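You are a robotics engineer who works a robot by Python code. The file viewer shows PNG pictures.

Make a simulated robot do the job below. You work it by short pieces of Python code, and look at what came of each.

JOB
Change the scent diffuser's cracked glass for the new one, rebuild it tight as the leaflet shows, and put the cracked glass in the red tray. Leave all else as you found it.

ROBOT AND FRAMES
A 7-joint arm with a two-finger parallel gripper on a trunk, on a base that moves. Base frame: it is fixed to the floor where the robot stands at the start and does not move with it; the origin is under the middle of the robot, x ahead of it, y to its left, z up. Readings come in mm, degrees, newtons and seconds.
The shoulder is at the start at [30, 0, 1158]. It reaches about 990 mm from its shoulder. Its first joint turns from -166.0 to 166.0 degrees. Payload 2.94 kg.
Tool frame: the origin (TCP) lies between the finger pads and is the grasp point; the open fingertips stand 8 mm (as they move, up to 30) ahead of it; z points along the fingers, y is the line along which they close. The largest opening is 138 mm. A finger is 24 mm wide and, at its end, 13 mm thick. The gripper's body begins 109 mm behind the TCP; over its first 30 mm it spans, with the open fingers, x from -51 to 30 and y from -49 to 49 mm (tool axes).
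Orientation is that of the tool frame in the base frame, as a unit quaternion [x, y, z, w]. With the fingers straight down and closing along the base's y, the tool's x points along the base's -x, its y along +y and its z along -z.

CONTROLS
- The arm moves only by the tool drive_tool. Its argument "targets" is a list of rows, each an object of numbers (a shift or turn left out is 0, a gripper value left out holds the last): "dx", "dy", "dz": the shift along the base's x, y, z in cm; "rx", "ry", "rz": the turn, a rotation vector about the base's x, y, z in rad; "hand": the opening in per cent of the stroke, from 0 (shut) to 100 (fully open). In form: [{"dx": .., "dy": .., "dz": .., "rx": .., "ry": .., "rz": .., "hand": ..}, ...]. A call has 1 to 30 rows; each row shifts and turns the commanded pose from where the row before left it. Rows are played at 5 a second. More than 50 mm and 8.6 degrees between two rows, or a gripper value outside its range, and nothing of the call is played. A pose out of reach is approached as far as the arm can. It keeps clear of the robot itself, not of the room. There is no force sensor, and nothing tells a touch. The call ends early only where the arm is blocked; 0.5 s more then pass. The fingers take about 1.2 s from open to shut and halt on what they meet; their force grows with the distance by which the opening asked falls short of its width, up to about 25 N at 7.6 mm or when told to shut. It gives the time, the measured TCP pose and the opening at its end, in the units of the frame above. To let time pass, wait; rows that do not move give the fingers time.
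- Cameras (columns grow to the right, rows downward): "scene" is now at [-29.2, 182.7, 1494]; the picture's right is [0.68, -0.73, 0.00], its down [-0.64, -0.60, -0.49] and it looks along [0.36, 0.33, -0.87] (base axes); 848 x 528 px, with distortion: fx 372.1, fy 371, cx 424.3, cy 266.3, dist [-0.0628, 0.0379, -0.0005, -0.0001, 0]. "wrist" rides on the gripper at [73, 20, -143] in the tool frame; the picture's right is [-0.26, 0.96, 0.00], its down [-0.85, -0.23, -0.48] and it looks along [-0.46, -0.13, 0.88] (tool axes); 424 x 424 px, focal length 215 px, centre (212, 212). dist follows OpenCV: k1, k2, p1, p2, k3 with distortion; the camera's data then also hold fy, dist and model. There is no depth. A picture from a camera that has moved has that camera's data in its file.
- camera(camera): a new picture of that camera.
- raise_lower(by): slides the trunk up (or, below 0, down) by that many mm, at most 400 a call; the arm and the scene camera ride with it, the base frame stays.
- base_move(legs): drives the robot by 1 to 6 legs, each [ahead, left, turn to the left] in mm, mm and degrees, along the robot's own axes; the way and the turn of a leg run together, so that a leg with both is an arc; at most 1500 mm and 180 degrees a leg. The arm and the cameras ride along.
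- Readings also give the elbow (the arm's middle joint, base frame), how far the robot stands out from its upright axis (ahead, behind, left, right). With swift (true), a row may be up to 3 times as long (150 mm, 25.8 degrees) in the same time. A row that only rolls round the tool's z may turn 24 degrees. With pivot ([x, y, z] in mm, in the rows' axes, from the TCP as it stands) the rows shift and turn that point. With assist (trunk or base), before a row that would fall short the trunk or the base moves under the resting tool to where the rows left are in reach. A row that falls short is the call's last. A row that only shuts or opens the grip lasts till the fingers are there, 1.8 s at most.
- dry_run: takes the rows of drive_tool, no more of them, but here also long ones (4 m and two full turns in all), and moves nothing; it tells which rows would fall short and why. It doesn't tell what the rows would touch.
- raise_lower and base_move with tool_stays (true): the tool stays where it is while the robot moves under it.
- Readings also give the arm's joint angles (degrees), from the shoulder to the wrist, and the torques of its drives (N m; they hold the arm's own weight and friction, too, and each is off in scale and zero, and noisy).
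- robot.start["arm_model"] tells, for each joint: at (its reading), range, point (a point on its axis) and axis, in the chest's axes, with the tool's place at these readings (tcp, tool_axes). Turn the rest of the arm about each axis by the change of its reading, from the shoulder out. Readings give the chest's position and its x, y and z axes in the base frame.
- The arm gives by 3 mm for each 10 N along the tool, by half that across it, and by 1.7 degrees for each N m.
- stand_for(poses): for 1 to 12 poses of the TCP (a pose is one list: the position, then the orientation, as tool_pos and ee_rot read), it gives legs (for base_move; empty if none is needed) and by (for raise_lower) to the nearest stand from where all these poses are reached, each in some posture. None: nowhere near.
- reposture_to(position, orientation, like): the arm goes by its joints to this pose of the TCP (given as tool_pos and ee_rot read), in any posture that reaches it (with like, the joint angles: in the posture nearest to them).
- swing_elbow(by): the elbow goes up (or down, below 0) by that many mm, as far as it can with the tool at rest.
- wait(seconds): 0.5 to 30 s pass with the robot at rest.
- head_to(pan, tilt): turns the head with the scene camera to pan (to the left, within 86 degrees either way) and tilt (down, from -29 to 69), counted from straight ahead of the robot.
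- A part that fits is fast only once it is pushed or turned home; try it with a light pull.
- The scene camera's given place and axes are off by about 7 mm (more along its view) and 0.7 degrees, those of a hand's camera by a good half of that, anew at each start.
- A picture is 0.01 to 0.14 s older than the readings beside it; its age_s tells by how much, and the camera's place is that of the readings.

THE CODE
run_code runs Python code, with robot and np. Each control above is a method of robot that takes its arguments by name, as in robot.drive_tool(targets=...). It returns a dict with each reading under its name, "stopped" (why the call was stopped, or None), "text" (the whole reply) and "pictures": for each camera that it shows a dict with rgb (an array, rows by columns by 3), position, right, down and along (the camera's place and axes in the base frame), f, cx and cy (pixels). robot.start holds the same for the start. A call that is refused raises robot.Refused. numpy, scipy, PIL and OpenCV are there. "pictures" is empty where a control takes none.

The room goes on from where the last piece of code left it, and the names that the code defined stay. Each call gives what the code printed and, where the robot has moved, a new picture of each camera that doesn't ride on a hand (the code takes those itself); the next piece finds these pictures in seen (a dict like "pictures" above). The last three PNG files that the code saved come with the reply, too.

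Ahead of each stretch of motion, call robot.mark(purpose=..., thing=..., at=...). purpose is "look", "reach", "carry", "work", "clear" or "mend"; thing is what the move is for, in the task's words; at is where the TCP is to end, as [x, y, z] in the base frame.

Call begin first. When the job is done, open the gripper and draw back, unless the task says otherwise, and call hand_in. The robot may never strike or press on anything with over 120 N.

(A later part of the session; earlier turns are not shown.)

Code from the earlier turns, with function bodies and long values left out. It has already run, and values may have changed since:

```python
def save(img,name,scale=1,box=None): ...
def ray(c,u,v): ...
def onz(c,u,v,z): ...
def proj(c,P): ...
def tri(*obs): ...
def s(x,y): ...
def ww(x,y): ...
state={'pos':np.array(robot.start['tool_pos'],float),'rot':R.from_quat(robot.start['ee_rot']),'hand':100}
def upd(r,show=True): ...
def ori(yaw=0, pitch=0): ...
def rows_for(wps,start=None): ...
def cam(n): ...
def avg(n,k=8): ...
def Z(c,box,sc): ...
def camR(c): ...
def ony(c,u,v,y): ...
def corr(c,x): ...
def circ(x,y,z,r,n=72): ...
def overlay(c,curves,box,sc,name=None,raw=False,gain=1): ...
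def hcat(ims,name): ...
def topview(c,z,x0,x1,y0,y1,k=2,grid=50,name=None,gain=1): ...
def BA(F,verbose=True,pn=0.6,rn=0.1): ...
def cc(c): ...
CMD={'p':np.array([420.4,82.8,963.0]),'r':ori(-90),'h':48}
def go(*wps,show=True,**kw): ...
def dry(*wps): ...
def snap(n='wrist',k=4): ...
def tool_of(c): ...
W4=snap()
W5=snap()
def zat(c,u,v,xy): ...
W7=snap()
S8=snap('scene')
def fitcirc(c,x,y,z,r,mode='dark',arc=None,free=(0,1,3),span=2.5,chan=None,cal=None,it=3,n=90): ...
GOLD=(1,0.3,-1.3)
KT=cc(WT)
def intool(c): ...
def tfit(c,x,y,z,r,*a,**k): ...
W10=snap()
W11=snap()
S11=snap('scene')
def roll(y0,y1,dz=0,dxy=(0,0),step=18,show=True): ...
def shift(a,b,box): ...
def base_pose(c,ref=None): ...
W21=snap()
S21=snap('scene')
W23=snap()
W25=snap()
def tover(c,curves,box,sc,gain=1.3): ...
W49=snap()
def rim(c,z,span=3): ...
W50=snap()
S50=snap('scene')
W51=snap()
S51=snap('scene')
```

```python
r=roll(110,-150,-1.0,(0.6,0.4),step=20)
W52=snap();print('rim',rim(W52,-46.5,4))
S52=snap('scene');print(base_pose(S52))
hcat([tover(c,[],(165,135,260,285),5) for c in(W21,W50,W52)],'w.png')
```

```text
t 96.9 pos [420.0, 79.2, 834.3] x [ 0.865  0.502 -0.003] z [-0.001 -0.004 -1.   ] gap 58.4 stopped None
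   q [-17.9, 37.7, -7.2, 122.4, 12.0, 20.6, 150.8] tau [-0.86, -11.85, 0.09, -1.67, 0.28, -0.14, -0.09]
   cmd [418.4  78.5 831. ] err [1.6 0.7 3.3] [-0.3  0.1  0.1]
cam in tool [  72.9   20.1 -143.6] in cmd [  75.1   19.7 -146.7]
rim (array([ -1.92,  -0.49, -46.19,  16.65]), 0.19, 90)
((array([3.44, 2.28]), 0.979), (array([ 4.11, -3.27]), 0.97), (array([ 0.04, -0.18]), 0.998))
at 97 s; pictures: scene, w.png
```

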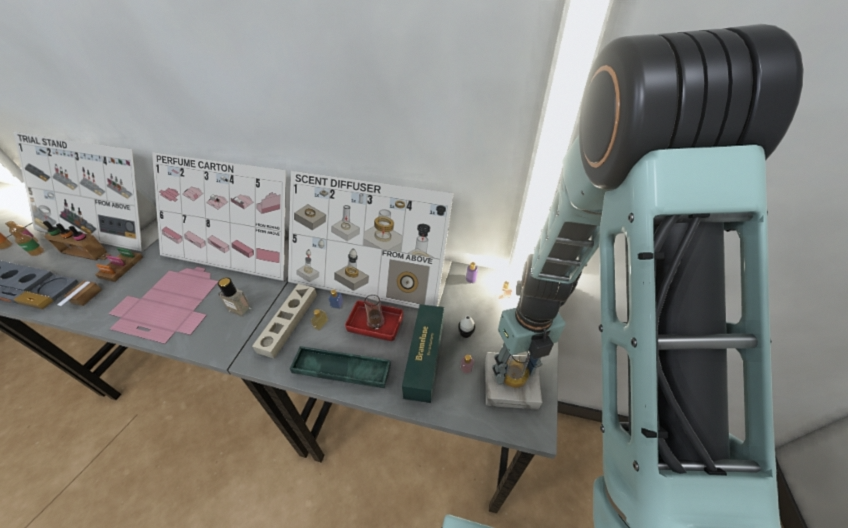

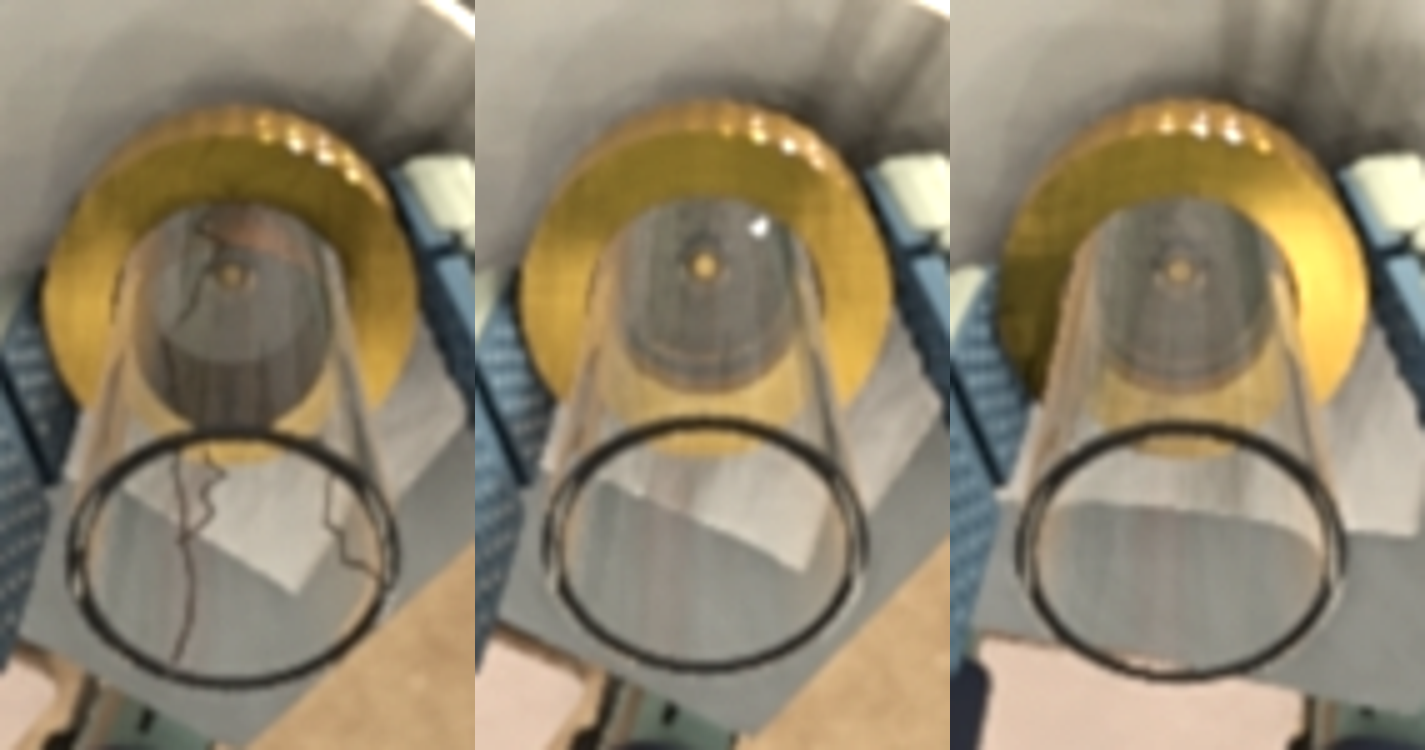

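```python
robot.mark(purpose='reach',thing="diffuser's gold ring",at=[421,79,833])
r=go(dict(p=CMD['p']+[0,0,2.0],h=42),dict(h=53),show=False)
r=roll(-150,228,0,(-0.2,-0.2),step=23)
W53=snap();print('rim',rim(W53,-47,4))
def ringpos(c,z=16):
    near=tfit(c,-1,0,z,18.7,'up',chan=GOLD,span=3,arc=[(-30,30)],free=(0,))[0][0]
    side=tfit(c,-1,0,z,29.5,'down',chan=GOLD,span=3,arc=[(70,110),(250,290)],free=(1,3))[0]
    return near,side[1],side[3]
print(ringpos(W53),'ref',ringpos(W10),ringpos(W21),ringpos(W52))
hcat([tover(c,[],(145,135,280,285),4) for c in(W52,W53)],'w.png')
```

```text
t 101.3 pos [419.5, 79.1, 834.2] x [ 0.665  0.747 -0.005] z [-0.002 -0.005 -1.   ] gap 73.2 stopped None
   q [38.0, 61.6, 60.9, 122.4, -77.4, 52.3, -155.7] tau [-0.23, -13.6, 6.43, -0.93, 0.05, 0.05, -0.11]
   cmd [418.2  78.3 833. ] err [1.3 0.8 1.2] [-0.3  0.1  0.3]
cam in tool [  73.7   20.5 -141.1] in cmd [  76.1   20.2 -141.9]
rim (array([ -2.  ,   0.52, -47.07,  16.65]), 0.0, 90)
(np.float64(-0.55), np.float64(1.16), np.float64(29.35)) ref (np.float64(-0.17), np.float64(-0.08), np.float64(29.62)) (np.float64(-0.71), np.float64(-0.33), np.float64(29.64)) (np.float64(-0.15), np.float64(0.17), np.float64(29.33))
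at 101 s; pictures: scene, w.png
```

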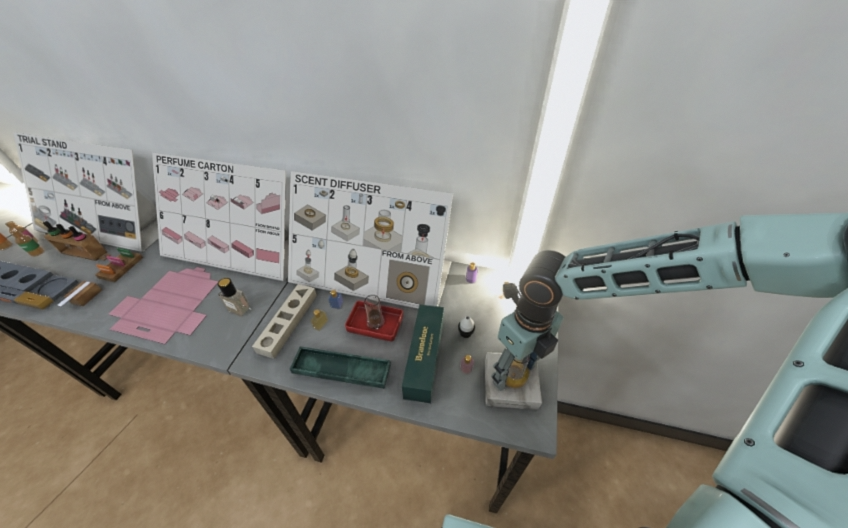

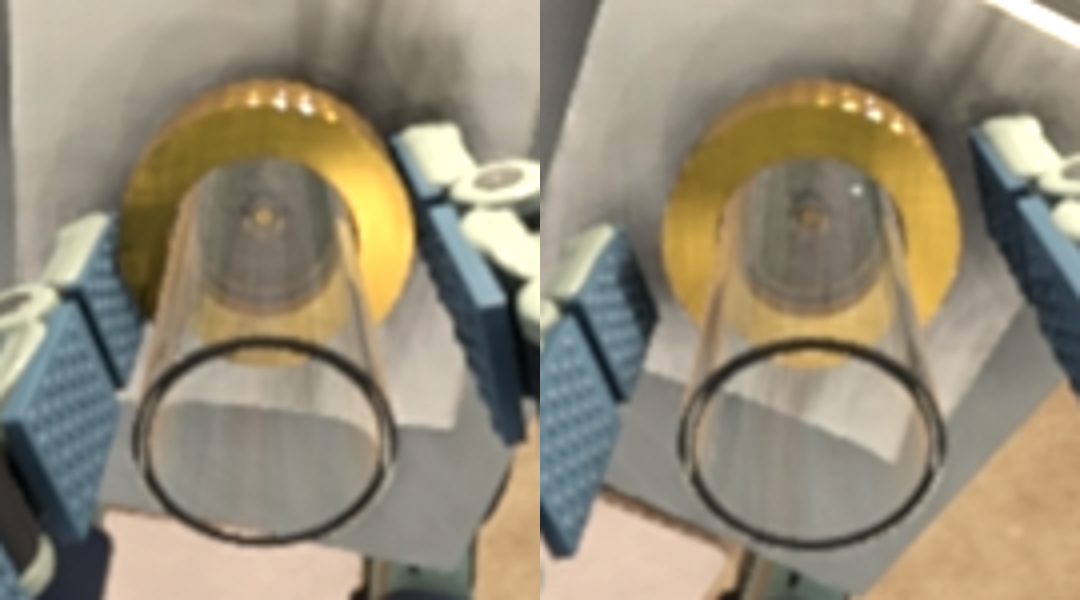

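```python
r=go(dict(p=CMD['p']+[0.7,-0.4,-0.5],h=46),dict(h=30),show=False)
W54=snap();print('rim',rim(W54,-47.3,3))
robot.mark(purpose='work',thing="diffuser's gold ring",at=[421,79,830])
r=roll(228,-150,-3.0,(-0.3,0.4),step=21)
W55=snap();print('rim',rim(W55,-49.3,3),ringpos(W55))
S55=snap('scene');print(base_pose(S55))
hcat([tover(c,[],(165,135,260,285),5) for c in(W10,W54,W55)],'w.png')
```

```text
cam in tool [  73.5   18.7 -142.7] in cmd [  75.2   19.3 -142.5]
rim (array([ -1.33,  -0.73, -47.05,  16.65]), 0.01, 90)
t 106.3 pos [419.4, 78.2, 831.0] x [ 0.867  0.499 -0.006] z [-0.005 -0.003 -1.   ] gap 58.7 stopped None
   q [-16.0, 38.1, -5.2, 122.1, 8.8, 20.5, 153.7] tau [0.46, -12.55, -1.07, -3.66, 0.15, -0.99, -0.09]
   cmd [418.6  78.3 829.5] err [ 0.8 -0.1  1.5] [-0.2  0.3 -0.1]
cam in tool [  73.9   18.5 -141.2] in cmd [  75.4   19.  -142.2]
rim (array([ -1.49,  -0.76, -48.84,  16.65]), 0.01, 90) (np.float64(0.18), np.float64(-0.01), np.float64(29.54))
((array([3.48, 2.32]), 0.978), (array([ 4.18, -3.24]), 0.973), (array([ 0.17, -0.2 ]), 0.998))
at 106 s; pictures: scene, w.png
```

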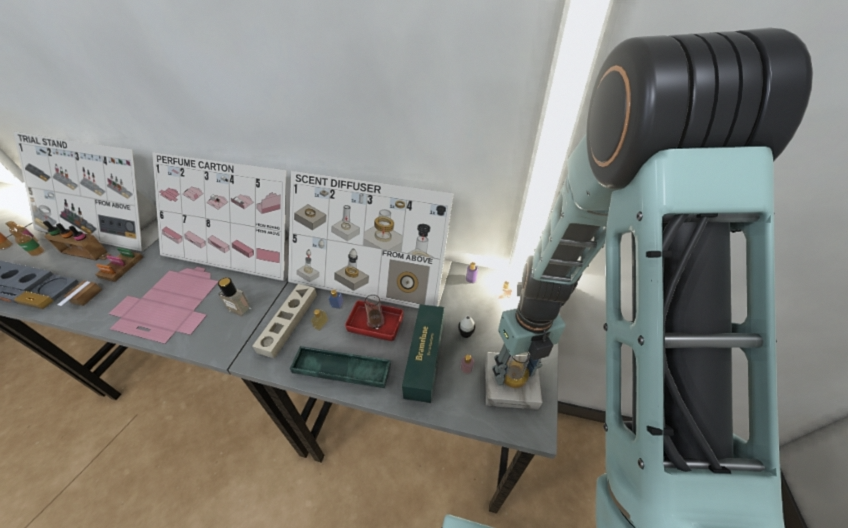

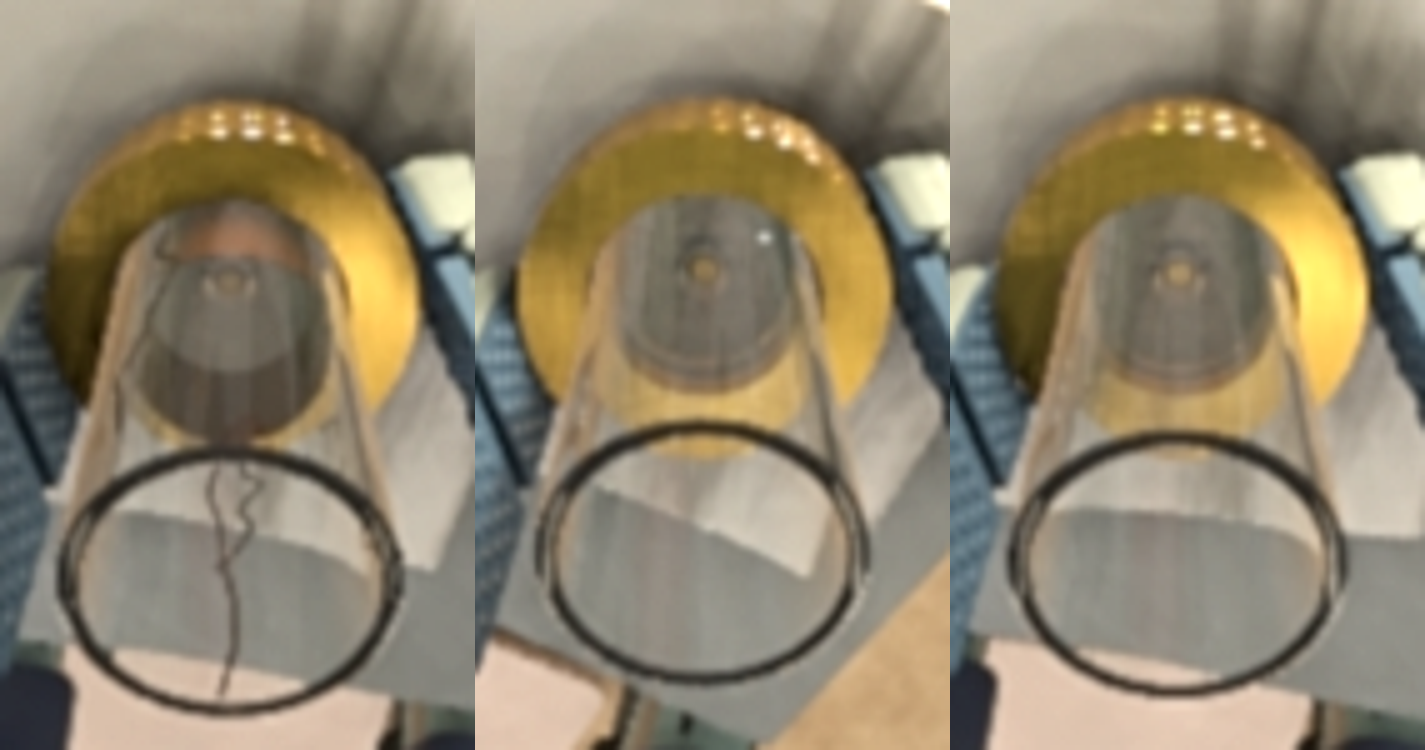

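```python
robot.mark(purpose='reach',thing="diffuser's gold ring",at=[420,79,831])
r=go(dict(p=CMD['p']+[0,0,1.2],h=42),dict(h=53),show=False)
r=roll(-150,228,0,(0.2,-0.3),step=23)
W56=snap();print('rim',rim(W56,-49,4),ringpos(W56))
hcat([tover(c,[],(145,135,280,285),4) for c in(W53,W56)],'w.png')
```

```text
t 110.9 pos [421.6, 78.2, 829.5] x [ 0.667  0.745 -0.004] z [ 0.001 -0.006 -1.   ] gap 73.3 stopped None
   q [37.7, 61.7, 60.5, 122.0, -77.5, 52.2, -155.8] tau [-0.39, -13.11, 6.55, -1.28, 0.12, -0.11, -0.16]
   cmd [418.8  78.  830.7] err [ 2.8  0.2 -1.2] [-0.4 -0.   0.2]
cam in tool [  73.5   19.3 -143.3] in cmd [  76.2   20.3 -141.9]
rim (array([ -2.95,  -1.61, -49.68,  16.65]), 0.18, 89) (np.float64(-1.8), np.float64(-1.36), np.float64(29.59))
at 111 s; pictures: scene, w.png
```

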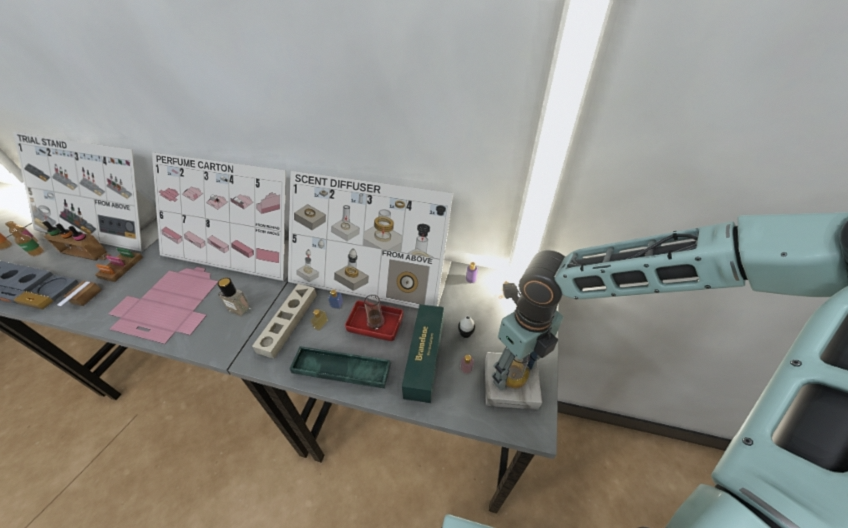

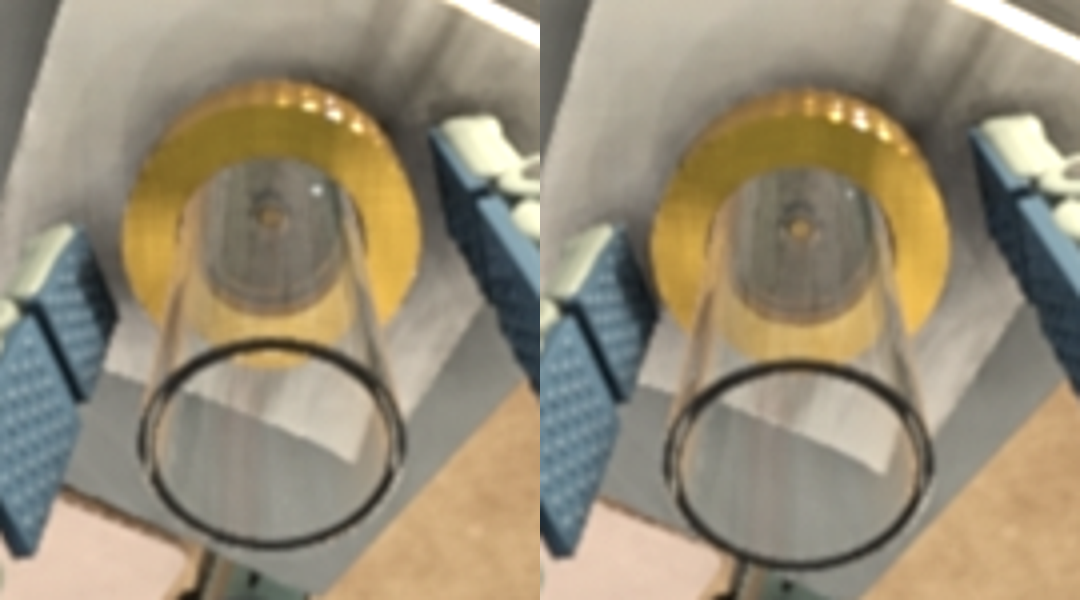

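```python
def byaw(c):
    b=base_pose(c);return round(float((b[0][0][1]-b[1][0][1])/0.61),1),b[0][0],b[1][0]
r=go(dict(p=CMD['p']+[-1.3,0.1,0.3],h=46),dict(h=30),show=False)
W57=snap();print('rim',rim(W57,-49.3,3),ringpos(W57))
robot.mark(purpose='work',thing="diffuser's gold ring",at=[420,79,828])
y=228;b0=byaw(S55)[0];print('base yaw',b0)
for y1,dz in((-12,-2.6),(-57,-0.3),(-87,-0.2),(-112,-0.15),(-137,-0.15),(-160,-0.1)):
    r=roll(y,y1,dz,(0.6,0.2) if y==228 else (0,0),step=21 if y==228 else 13);y=y1
    S58=snap('scene');b=byaw(S58);W58=snap()
    print('   yaw',y,'base',b,'tau7',r['joint torques'][6],'rim',rim(W58,-50.5,3))
    if b[0]<b0-1.5 or abs(r['joint torques'][6]+0.1)>0.2: break
hcat([tover(c,[],(165,135,260,285),5) for c in(W10,W57,W58)],'w.png')
```

```text
cam in tool [  74.    20.6 -142.3] in cmd [  77.    20.2 -141.8]
rim (array([ -2.44,  -0.4 , -49.42,  16.65]), 0.11, 90) (np.float64(-1.08), np.float64(-0.28), np.float64(29.77))
base yaw 9.1
t 114.6 pos [420.6, 79.1, 829.3] x [-0.977  0.213 -0.014] z [ 0.014  0.    -1.   ] gap 58.9 stopped None
   q [9.1, 40.7, 23.7, 122.7, -40.9, 23.6, 59.8] tau [-0.04, -12.14, 1.49, -0.24, 0.39, 0.78, -0.07]
   cmd [418.1  78.3 828.4] err [2.5 0.8 0.9] [ 0.  -0.8 -0.3]
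cam in tool [  70.9   20.2 -142.4] in cmd [  70.5   21.4 -142.4]
   yaw -12 base (9.4, array([3.22, 2.55]), array([ 3.97, -3.18])) tau7 -0.07 rim (array([ -1.79,  -0.27, -50.63,  16.65]), 0.14, 90)
t 115.7 pos [420.2, 78.7, 829.1] x [-0.543  0.839 -0.011] z [ 0.01  -0.007 -1.   ] gap 58.9 stopped None
   q [0.5, 38.9, 13.9, 122.6, -26.5, 20.8, 92.4] tau [-0.33, -11.76, 0.94, 0.53, 0.38, 1.31, -0.06]
   cmd [418.1  78.3 828.1] err [2.1 0.4 1. ] [-0.4 -0.5 -0.1]
cam in tool [  71.9   20.3 -143.1] in cmd [  72.7   21.8 -143.3]
   yaw -57 base (9.4, array([3.31, 2.53]), array([ 4.09, -3.23])) tau7 -0.06 rim (array([ -1.92,  -0.7 , -50.93,  16.65]), 0.14, 89)
t 116.7 pos [422.2, 79.3, 828.8] x [-0.054  0.999 -0.004] z [ 0.007 -0.004 -1.   ] gap 58.9 stopped None
   q [-5.1, 38.4, 7.5, 122.5, -14.9, 19.7, 111.9] tau [-0.14, -11.45, 1.31, -0.33, 0.56, 0.39, 0.06]
   cmd [418.1  78.3 827.9] err [4.1 1.  0.9] [-0.2 -0.4  0.1]
cam in tool [  73.7   18.9 -141.4] in cmd [  75.2   22.  -142.1]
   yaw -87 base (9.3, array([3.26, 2.27]), array([ 3.99, -3.42])) tau7 0.06 rim (array([ -2.01,  -0.62, -51.15,  16.65]), 0.0, 90)
t 117.5 pos [419.6, 77.9, 827.3] x [ 0.359  0.933 -0.005] z [ 0.005 -0.007 -1.   ] gap 58.1 stopped None
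   q [-8.8, 38.3, 3.2, 122.7, -7.5, 19.0, 129.4] tau [0.63, -13.23, 1.16, -2.32, 0.75, 0.52, 0.33]
   cmd [418.1  78.3 827.8] err [ 1.5 -0.4 -0.5] [-0.4 -0.3  1. ]
cam in tool [  73.9   18.9 -142.3] in cmd [  75.    18.2 -141.6]
   yaw -112 base (2.8, array([1.44, 1.4 ]), array([ 1.92, -0.3 ])) tau7 0.33 rim (array([ -2.5 ,  -0.72, -52.33,  16.65]), 0.14, 90)
at 118 s; pictures: scene, w.png
```

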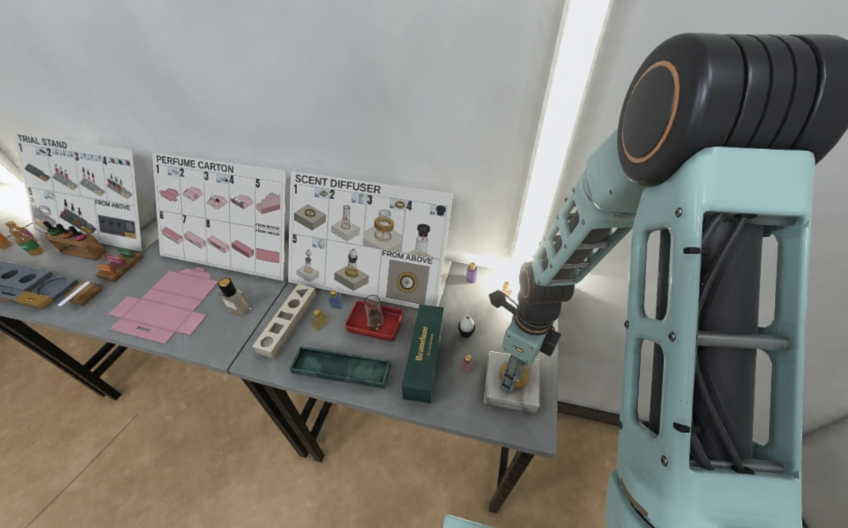

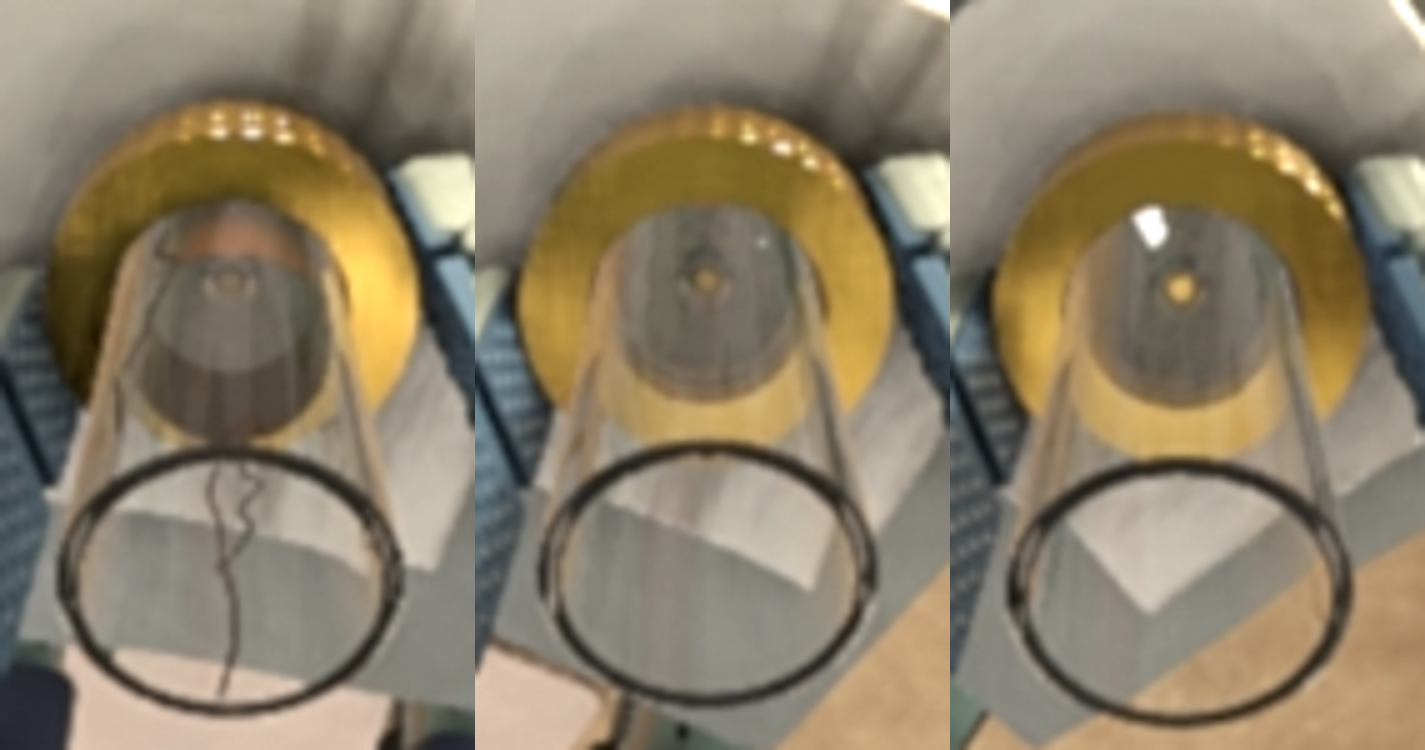

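```python
r=go(dict(p=CMD['p']+[0,0,-2.5]))
r=roll(-112,-118,0,step=3)
S59=snap('scene');W59=snap()
print('base',byaw(S59),'tau7',r['joint torques'][6],'rim',rim(W59,-52.5,3))
hcat([tover(c,[],(165,135,260,285),5) for c in(W11,W58,W59)],'w.png')
hcat([overlay(c,[],(470,330,560,420),7) for c in(S11,S59)],'c.png')
```

```text
t 118.0 pos [419.6, 78.0, 827.3] x [ 0.359  0.933 -0.006] z [ 0.003 -0.008 -1.   ] gap 58.1 stopped None
   q [-9.0, 38.5, 3.1, 122.5, -7.4, 19.2, 129.6] tau [-0.27, -10.25, 1.08, -0.56, 0.9, -0.14, 0.37]
   cmd [418.1  78.3 825.2] err [ 1.5 -0.3  2. ] [-0.4 -0.2  1. ]
t 118.7 pos [418.6, 78.7, 827.2] x [ 0.451  0.892 -0.004] z [-0.002 -0.004 -1.   ] gap 58.3 stopped None
   q [-9.6, 38.5, 2.2, 122.4, -4.7, 19.4, 132.5] tau [0.34, -12.23, -0.1, -1.99, 0.79, -0.4, 0.69]
   cmd [418.1  78.3 825.2] err [0.5 0.4 2. ] [-0.2  0.1  1.2]
cam in tool [  73.2   19.5 -143.4] in cmd [  74.9   18.3 -145. ]
base (-0.9, array([-0.19,  0.1 ]), array([-0.02,  0.66])) tau7 0.69 rim (array([ -2.  ,  -1.04, -52.63,  16.65]), 0.01, 90)
at 119 s; pictures: scene, w.png, c.png
```

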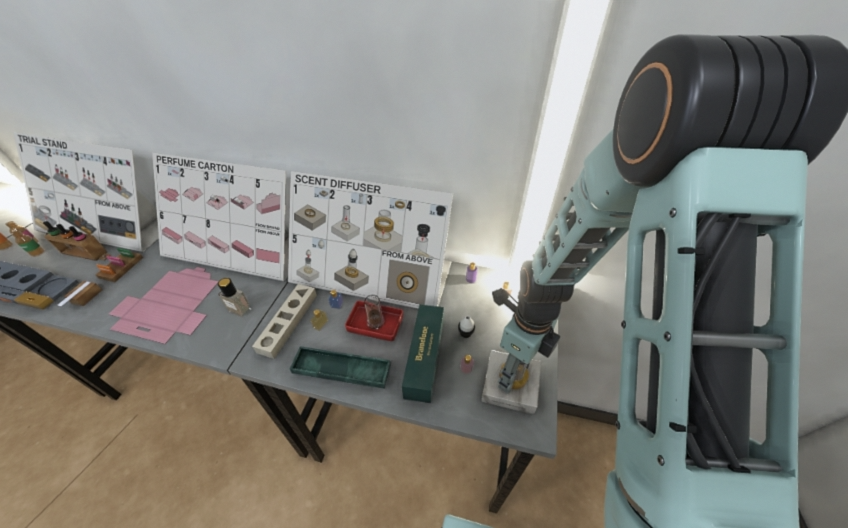

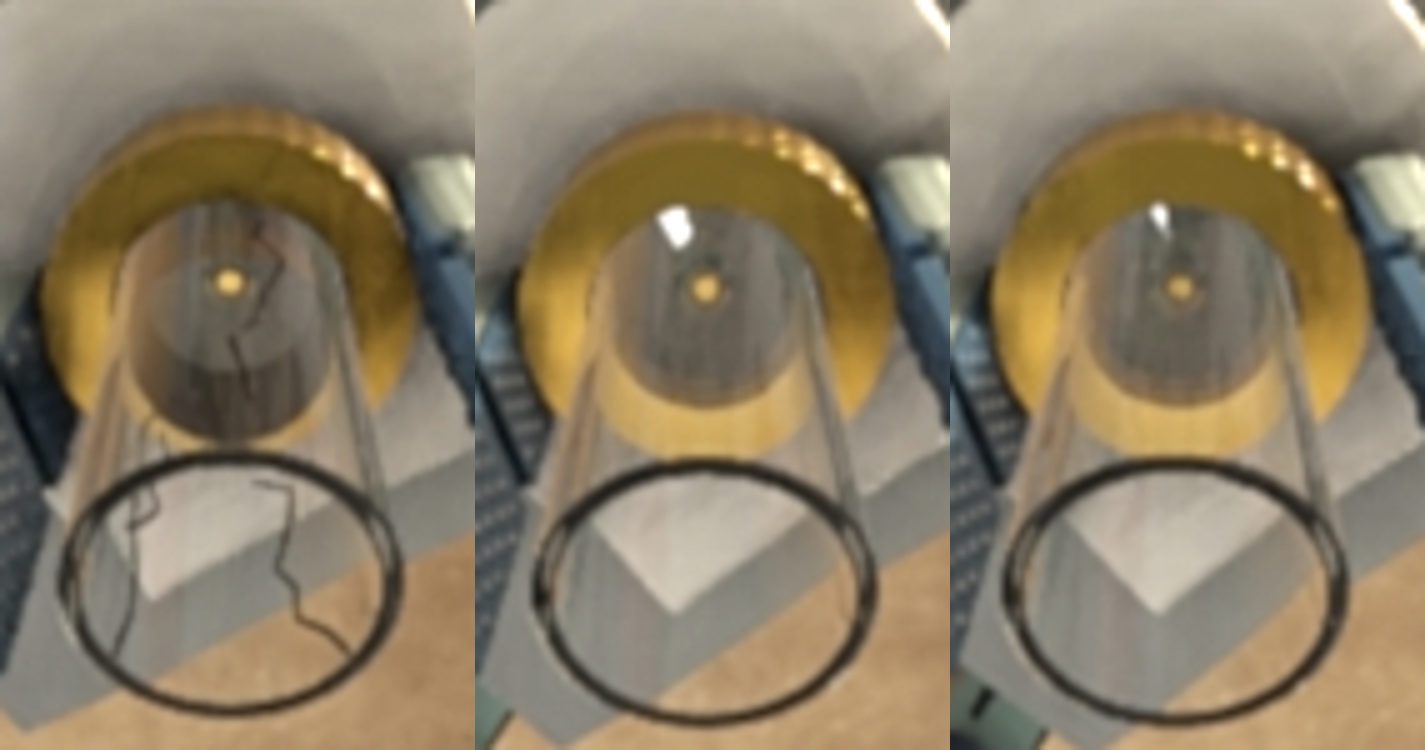

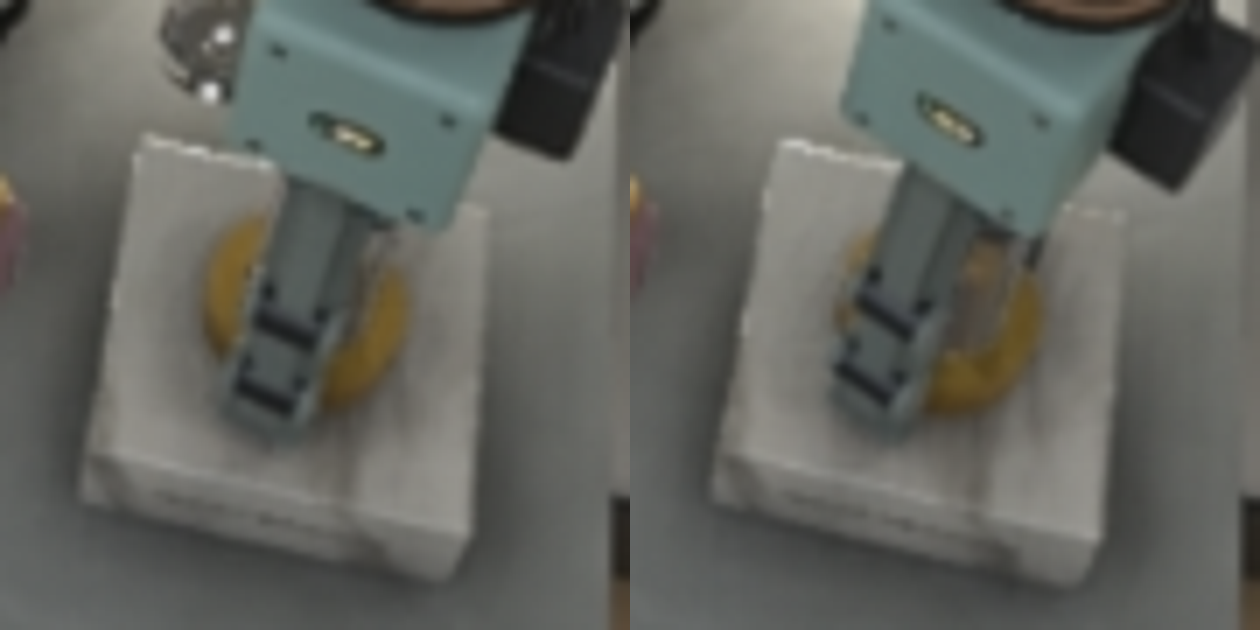

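```python
robot.mark(purpose='clear',thing="diffuser's gold ring",at=[418,78,925])
r=go(dict(p=CMD['p']+[0,0,2.5],r=ori(-117),h=42),dict(h=54),dict(p=[418.1,78.3,922],r=ori(-110),v=33),show=False)
robot.mark(purpose='reach',thing="diffuser's black stopper with its nozzle",at=[531,200,802])
r=go(dict(p=[455,118,928],r=ori(-100),h=50),dict(p=[515,184,895],r=ori(-90),h=46),dict(p=[529.5,200,862],h=44))
W60=snap();S60=snap('scene')
def tipfit(c,z):
    return tfit(c,*TIP0[:2],z,3.3,'up',free=(0,1),span=2.6,it=4)
TIP0=[-2,-0.3]
print('ref',tipfit(W4,-19.9),tipfit(W7,-19.9))
print('now',tipfit(W60,state['pos'][2]-822.2))
overlay(W60,[],(110,80,320,330),4,'w.png')
overlay(S60,[],(420,280,560,430),7,'c.png')
```

```text
t 122.0 pos [533.2, 202.5, 861.6] x [ 0.     1.    -0.008] z [ 0.003 -0.008 -1.   ] gap 60.5 stopped None
   q [-16.3, 47.7, 8.3, 91.9, -10.1, 41.1, 119.6] tau [0.42, -19.02, 0.68, -4.95, 0.05, -0.08, -0.14]
   cmd [529.5 200.  862. ] err [ 3.7  2.5 -0.4] [-0.5 -0.2 -0. ]
cam in tool [  72.2   19.6 -141.2] in cmd [  75.9   22.9 -140.2]
ref (array([ -1.11,  -0.12, -19.9 ,   3.3 ]), 0.29, 90) (array([ -1.11,  -0.08, -19.9 ,   3.3 ]), 0.25, 90)
now (array([-5.7 ,  0.27, 39.4 ,  3.3 ]), 0.89, 79)
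at 122 s; pictures: scene, w.png, c.png
```

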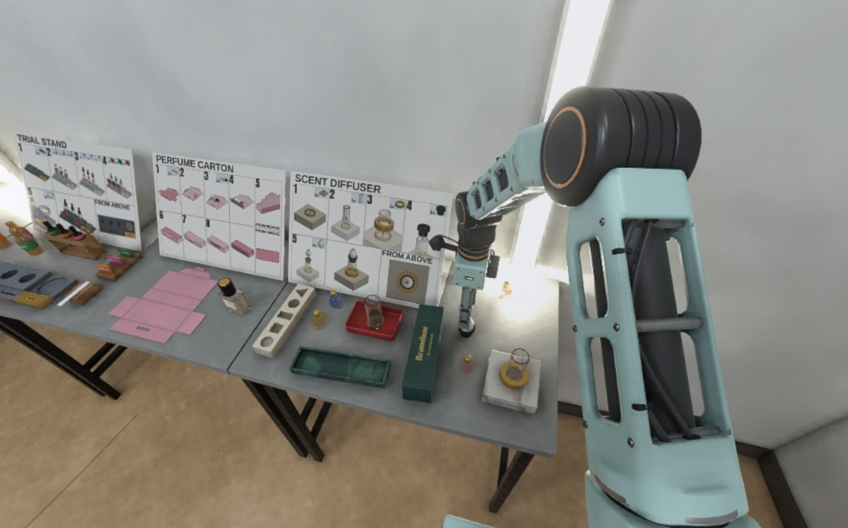

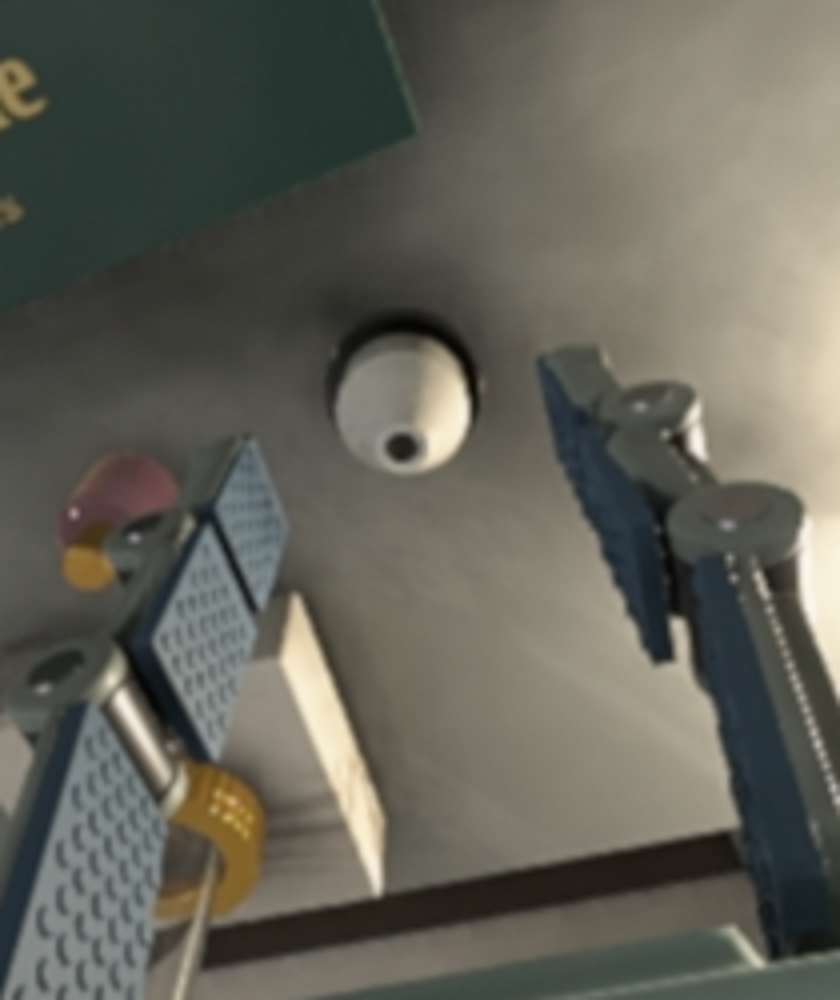

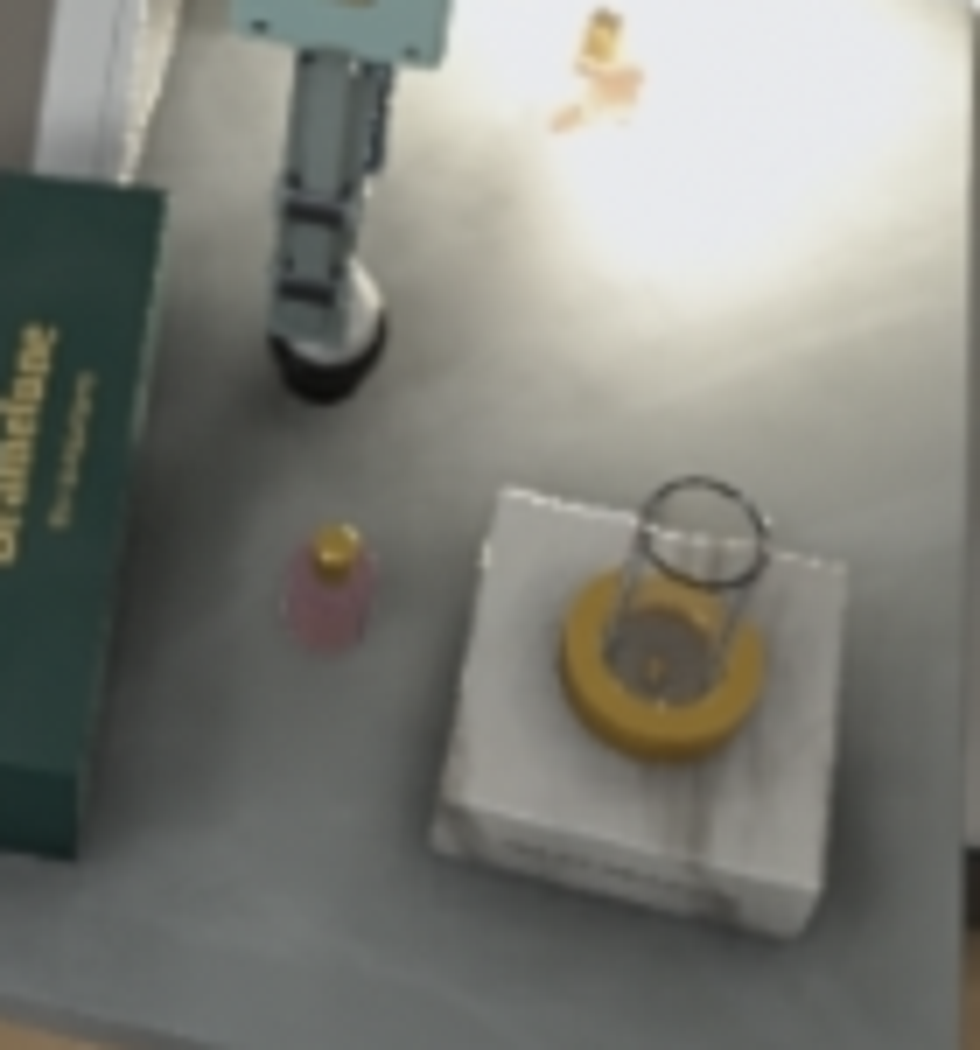

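```python
r=go(dict(p=[529.3,198.7,825],v=20),dict(p=[529.3,198.7,802.5],h=38,v=12))
W61=snap();f=tipfit(W61,state['pos'][2]-822.2);print('tip',f)
if abs(f[0][0]+1.4)<1.8 and abs(f[0][1]+0.1)<1.6:
    r=go(dict(h=18),dict(n=1))
    W62=snap();print('tip',tipfit(W62,-19.9),tfit(W62,-1.1,-0.1,-19.9,3.3,'up',free=(0,1,2),span=2))
    hcat([overlay(c,[],(170,160,255,250),7,gain=1.4) for c in(W7,W62)],'w.png')
else: hcat([overlay(c,[],(170,160,255,250),7,gain=1.4) for c in(W7,W61)],'w.png')
```

```text
t 123.2 pos [532.3, 199.5, 800.1] x [ 0.     1.    -0.008] z [ 0.    -0.008 -1.   ] gap 52.6 stopped None
   q [-16.0, 54.7, 8.3, 90.6, -12.5, 35.8, 121.2] tau [-0.34, -19.1, 0.77, -4.36, 0.05, -0.16, -0.02]
   cmd [529.3 198.7 802.5] err [ 3.   0.8 -2.4] [-0.5  0.  -0. ]
cam in tool [  73.    21.2 -142.7] in cmd [  75.    24.2 -139.7]
tip (array([ -2.32,  -2.21, -22.1 ,   3.3 ]), 0.16, 80)
at 123 s; pictures: scene, w.png
```

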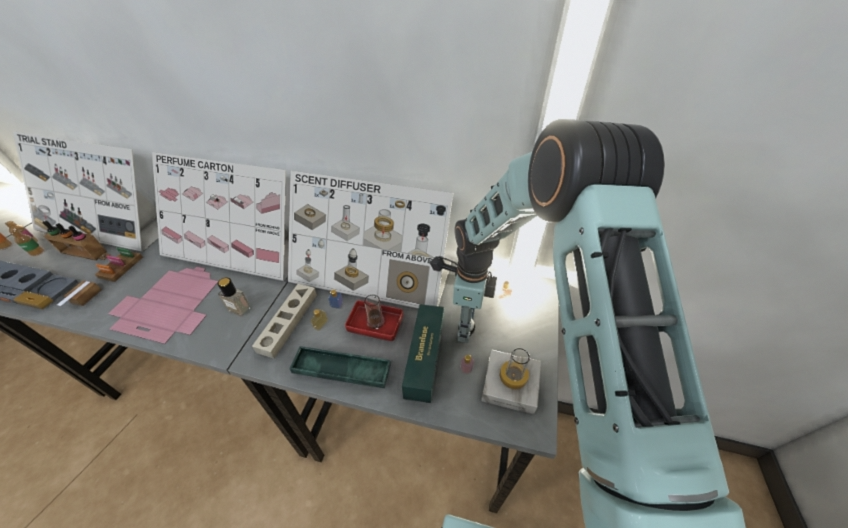

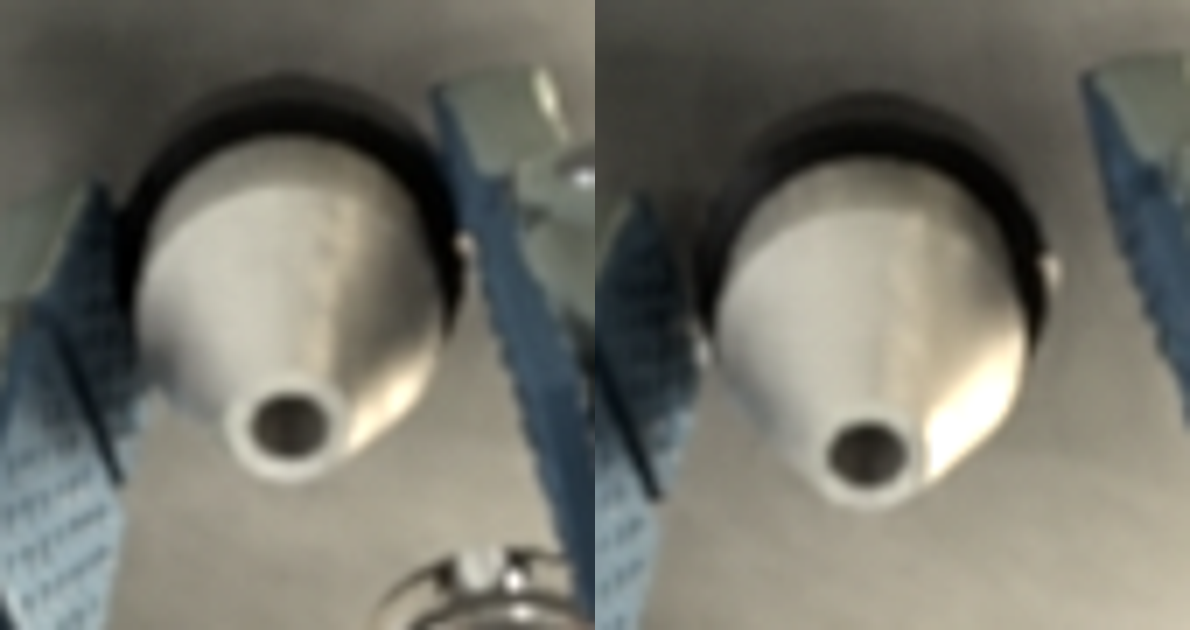

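```python
print('rim by scene',fitcirc(S60,419,80,880,16.65,free=(0,1)),'first',fitcirc(S8,419,80,880,16.65,free=(0,1)))
r=go(dict(p=CMD['p']+[-2.0,-1.0,1.5],h=34),dict(h=18),dict(n=1))
W62=snap();print('tip',tipfit(W62,-19.9),tfit(W62,-1.1,-0.1,-19.9,3.3,'up',free=(0,1,2),span=2),'ref',tfit(W7,-1.1,-0.1,-19.9,3.3,'up',free=(0,1,2),span=2))
robot.mark(purpose='carry',thing="diffuser's black stopper with its nozzle",at=[418,79,906])
p=CMD['p']
r=go(dict(p=p+[0,0,20],v=12),dict(p=[522,192,885]),dict(p=[480,148,940]),dict(p=[430,93,947]),dict(p=[416.3,78.2,940],v=22),dict(p=[416.3,78.2,929],v=11))
W63=snap();S63=snap('scene');print('tip',tipfit(W63,-19.9))
hcat([overlay(c,[],(170,130,255,250),5,gain=1.4) for c in(W7,W62,W63)],'w.png')
overlay(S63,[],(470,300,560,420),9,'c.png')
```

```text
rim by scene (array([419.44,  78.96, 880.  ,  16.65]), 0.36, 90) first (array([419.3 ,  81.34, 880.  ,  16.65]), 0.24, 86)
t 124.0 pos [528.9, 199.1, 801.6] x [ 0.     1.    -0.008] z [ 0.    -0.008 -1.   ] gap 40.8 stopped None
   q [-16.1, 54.1, 8.3, 91.5, -12.4, 35.5, 121.2] tau [0.13, -18.66, 1.35, -4.8, 0.1, -0.06, -0.11]
   cmd [527.3 197.7 804. ] err [ 1.6  1.4 -2.4] [-0.5  0.  -0. ]
cam in tool [  73.4   20.7 -143.5] in cmd [  76.    22.3 -140.5]
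tip (array([ -1.98,  -0.28, -19.9 ,   3.3 ]), 0.24, 90) (array([  2.33,   0.98, -27.45,   3.3 ]), 0.02, 90) ref (array([  3.11,   1.12, -27.4 ,   3.3 ]), 0.0, 90)
t 126.7 pos [416.0, 80.2, 926.9] x [ 0.     1.    -0.008] z [ 0.    -0.008 -1.   ] gap 40.8 stopped None
   q [-2.5, 23.9, 11.0, 123.4, -9.0, 33.5, 110.2] tau [-0.27, -13.25, 0.41, -4.22, 0.05, -0.19, -0.05]
   cmd [416.3  78.2 929. ] err [-0.3  2.  -2.1] [-0.5  0.  -0. ]
cam in tool [  73.1   19.6 -142.4] in cmd [  76.3   19.3 -139.7]
tip (array([ -1.95,  -0.27, -19.9 ,   3.3 ]), 0.26, 90)
at 127 s; pictures: scene, w.png, c.png
```

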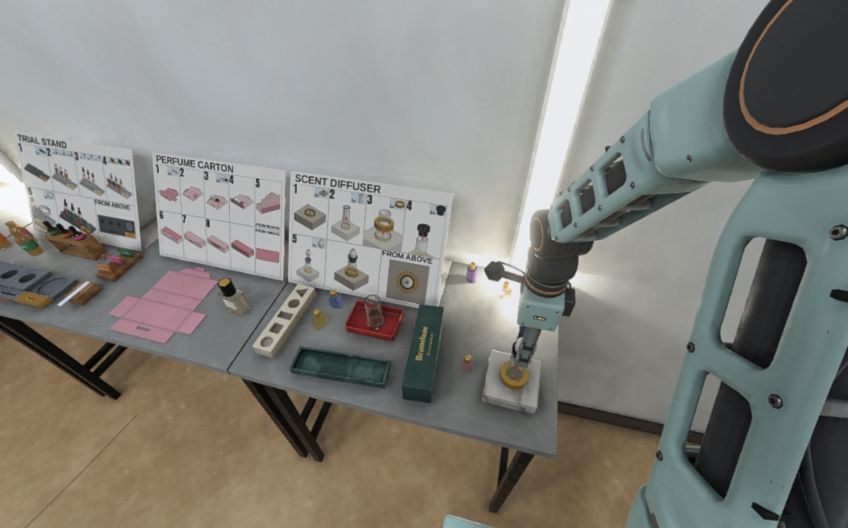

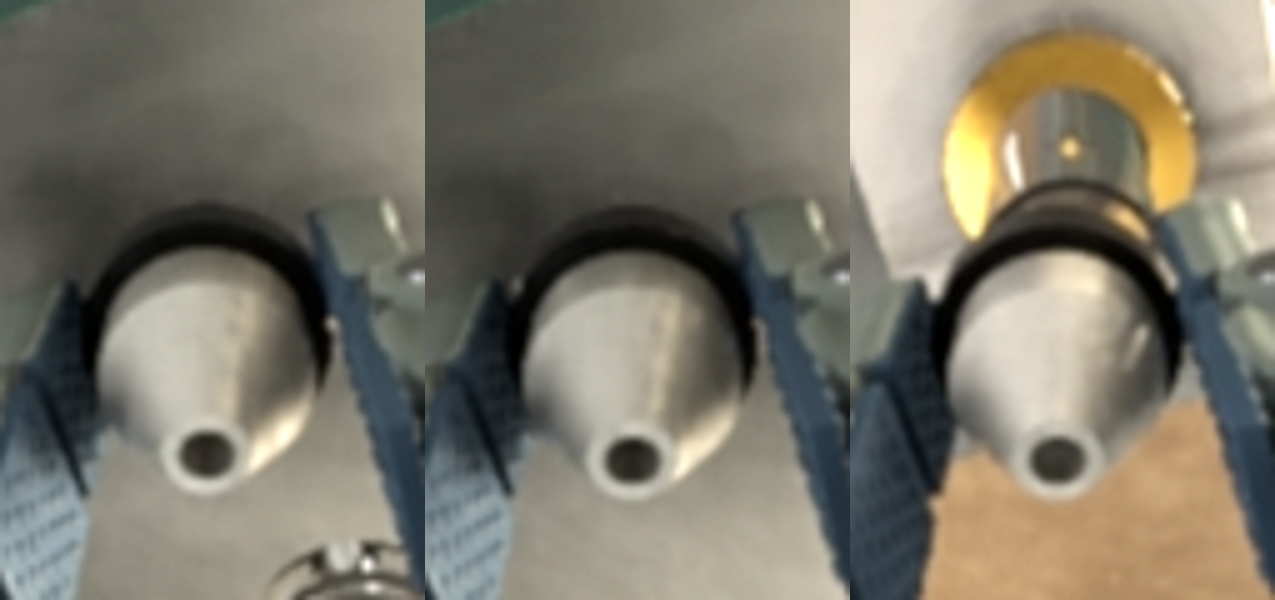

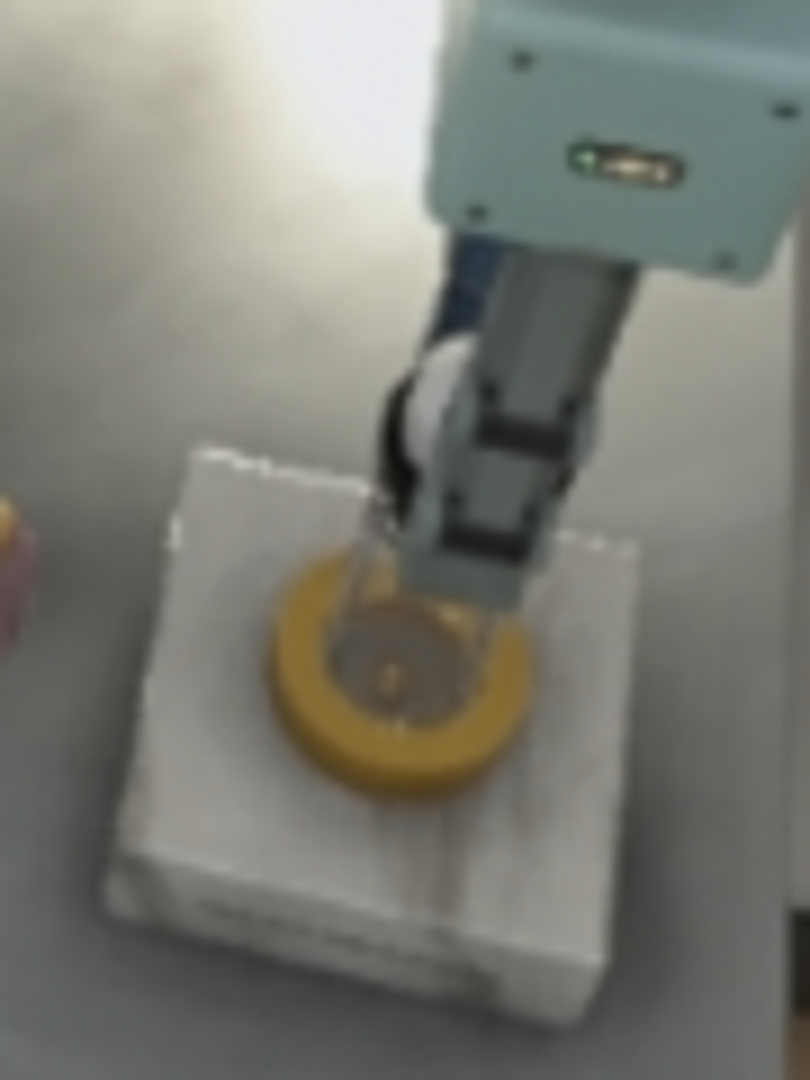

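```python
def mouth(c,z):
    a=tfit(c,-1,0,z,16.65,free=(0,1),span=2.5,arc=[(-35,55)],it=4)
    b=tfit(c,-1,0,z+68.5,29.3,'down',chan=GOLD,free=(0,1),span=4,arc=[(-95,-50),(65,115)],it=4)
    g=(c['rgb'].astype(float)@np.array(GOLD));u0,v0=proj(KT,[b[0][0],b[0][1],z+77])[0].round().astype(int)
    gg=g[v0-4:v0+5,u0-4:u0+5];gg=np.clip(gg-gg.max()*0.5,0,None);yy,xx=np.mgrid[v0-4:v0+5,u0-4:u0+5]
    pin=onz(KT,(gg*xx).sum()/gg.sum()+.5,(gg*yy).sum()/gg.sum()+.5,z+77).round(2)
    return a,b,pin
print('W5',mouth(W5,38.3));print('W63',mouth(W63,47.3))
a=mouth(W63,47.3)[0][0];a5=mouth(W5,38.3)[0][0]
hcat([tover(W5,[circ(*a5)],(178,130,250,215),9,1.2),tover(W63,[circ(*a)],(178,130,250,215),9,1.2)],'w.png')
```

```text
W5 ((array([-0.92,  0.56, 38.3 , 16.65]), 0.1, 20), (array([  0.55,   0.8 , 106.8 ,  29.3 ]), 0.38, 25), array([  1.7 ,   1.08, 115.3 ]))
W63 ((array([-2.4 ,  2.46, 47.3 , 16.65]), 0.08, 23), (array([ -0.12,   3.7 , 115.8 ,  29.3 ]), 0.23, 25), array([  0.71,   3.73, 124.3 ]))
at 127 s; pictures: w.png
```

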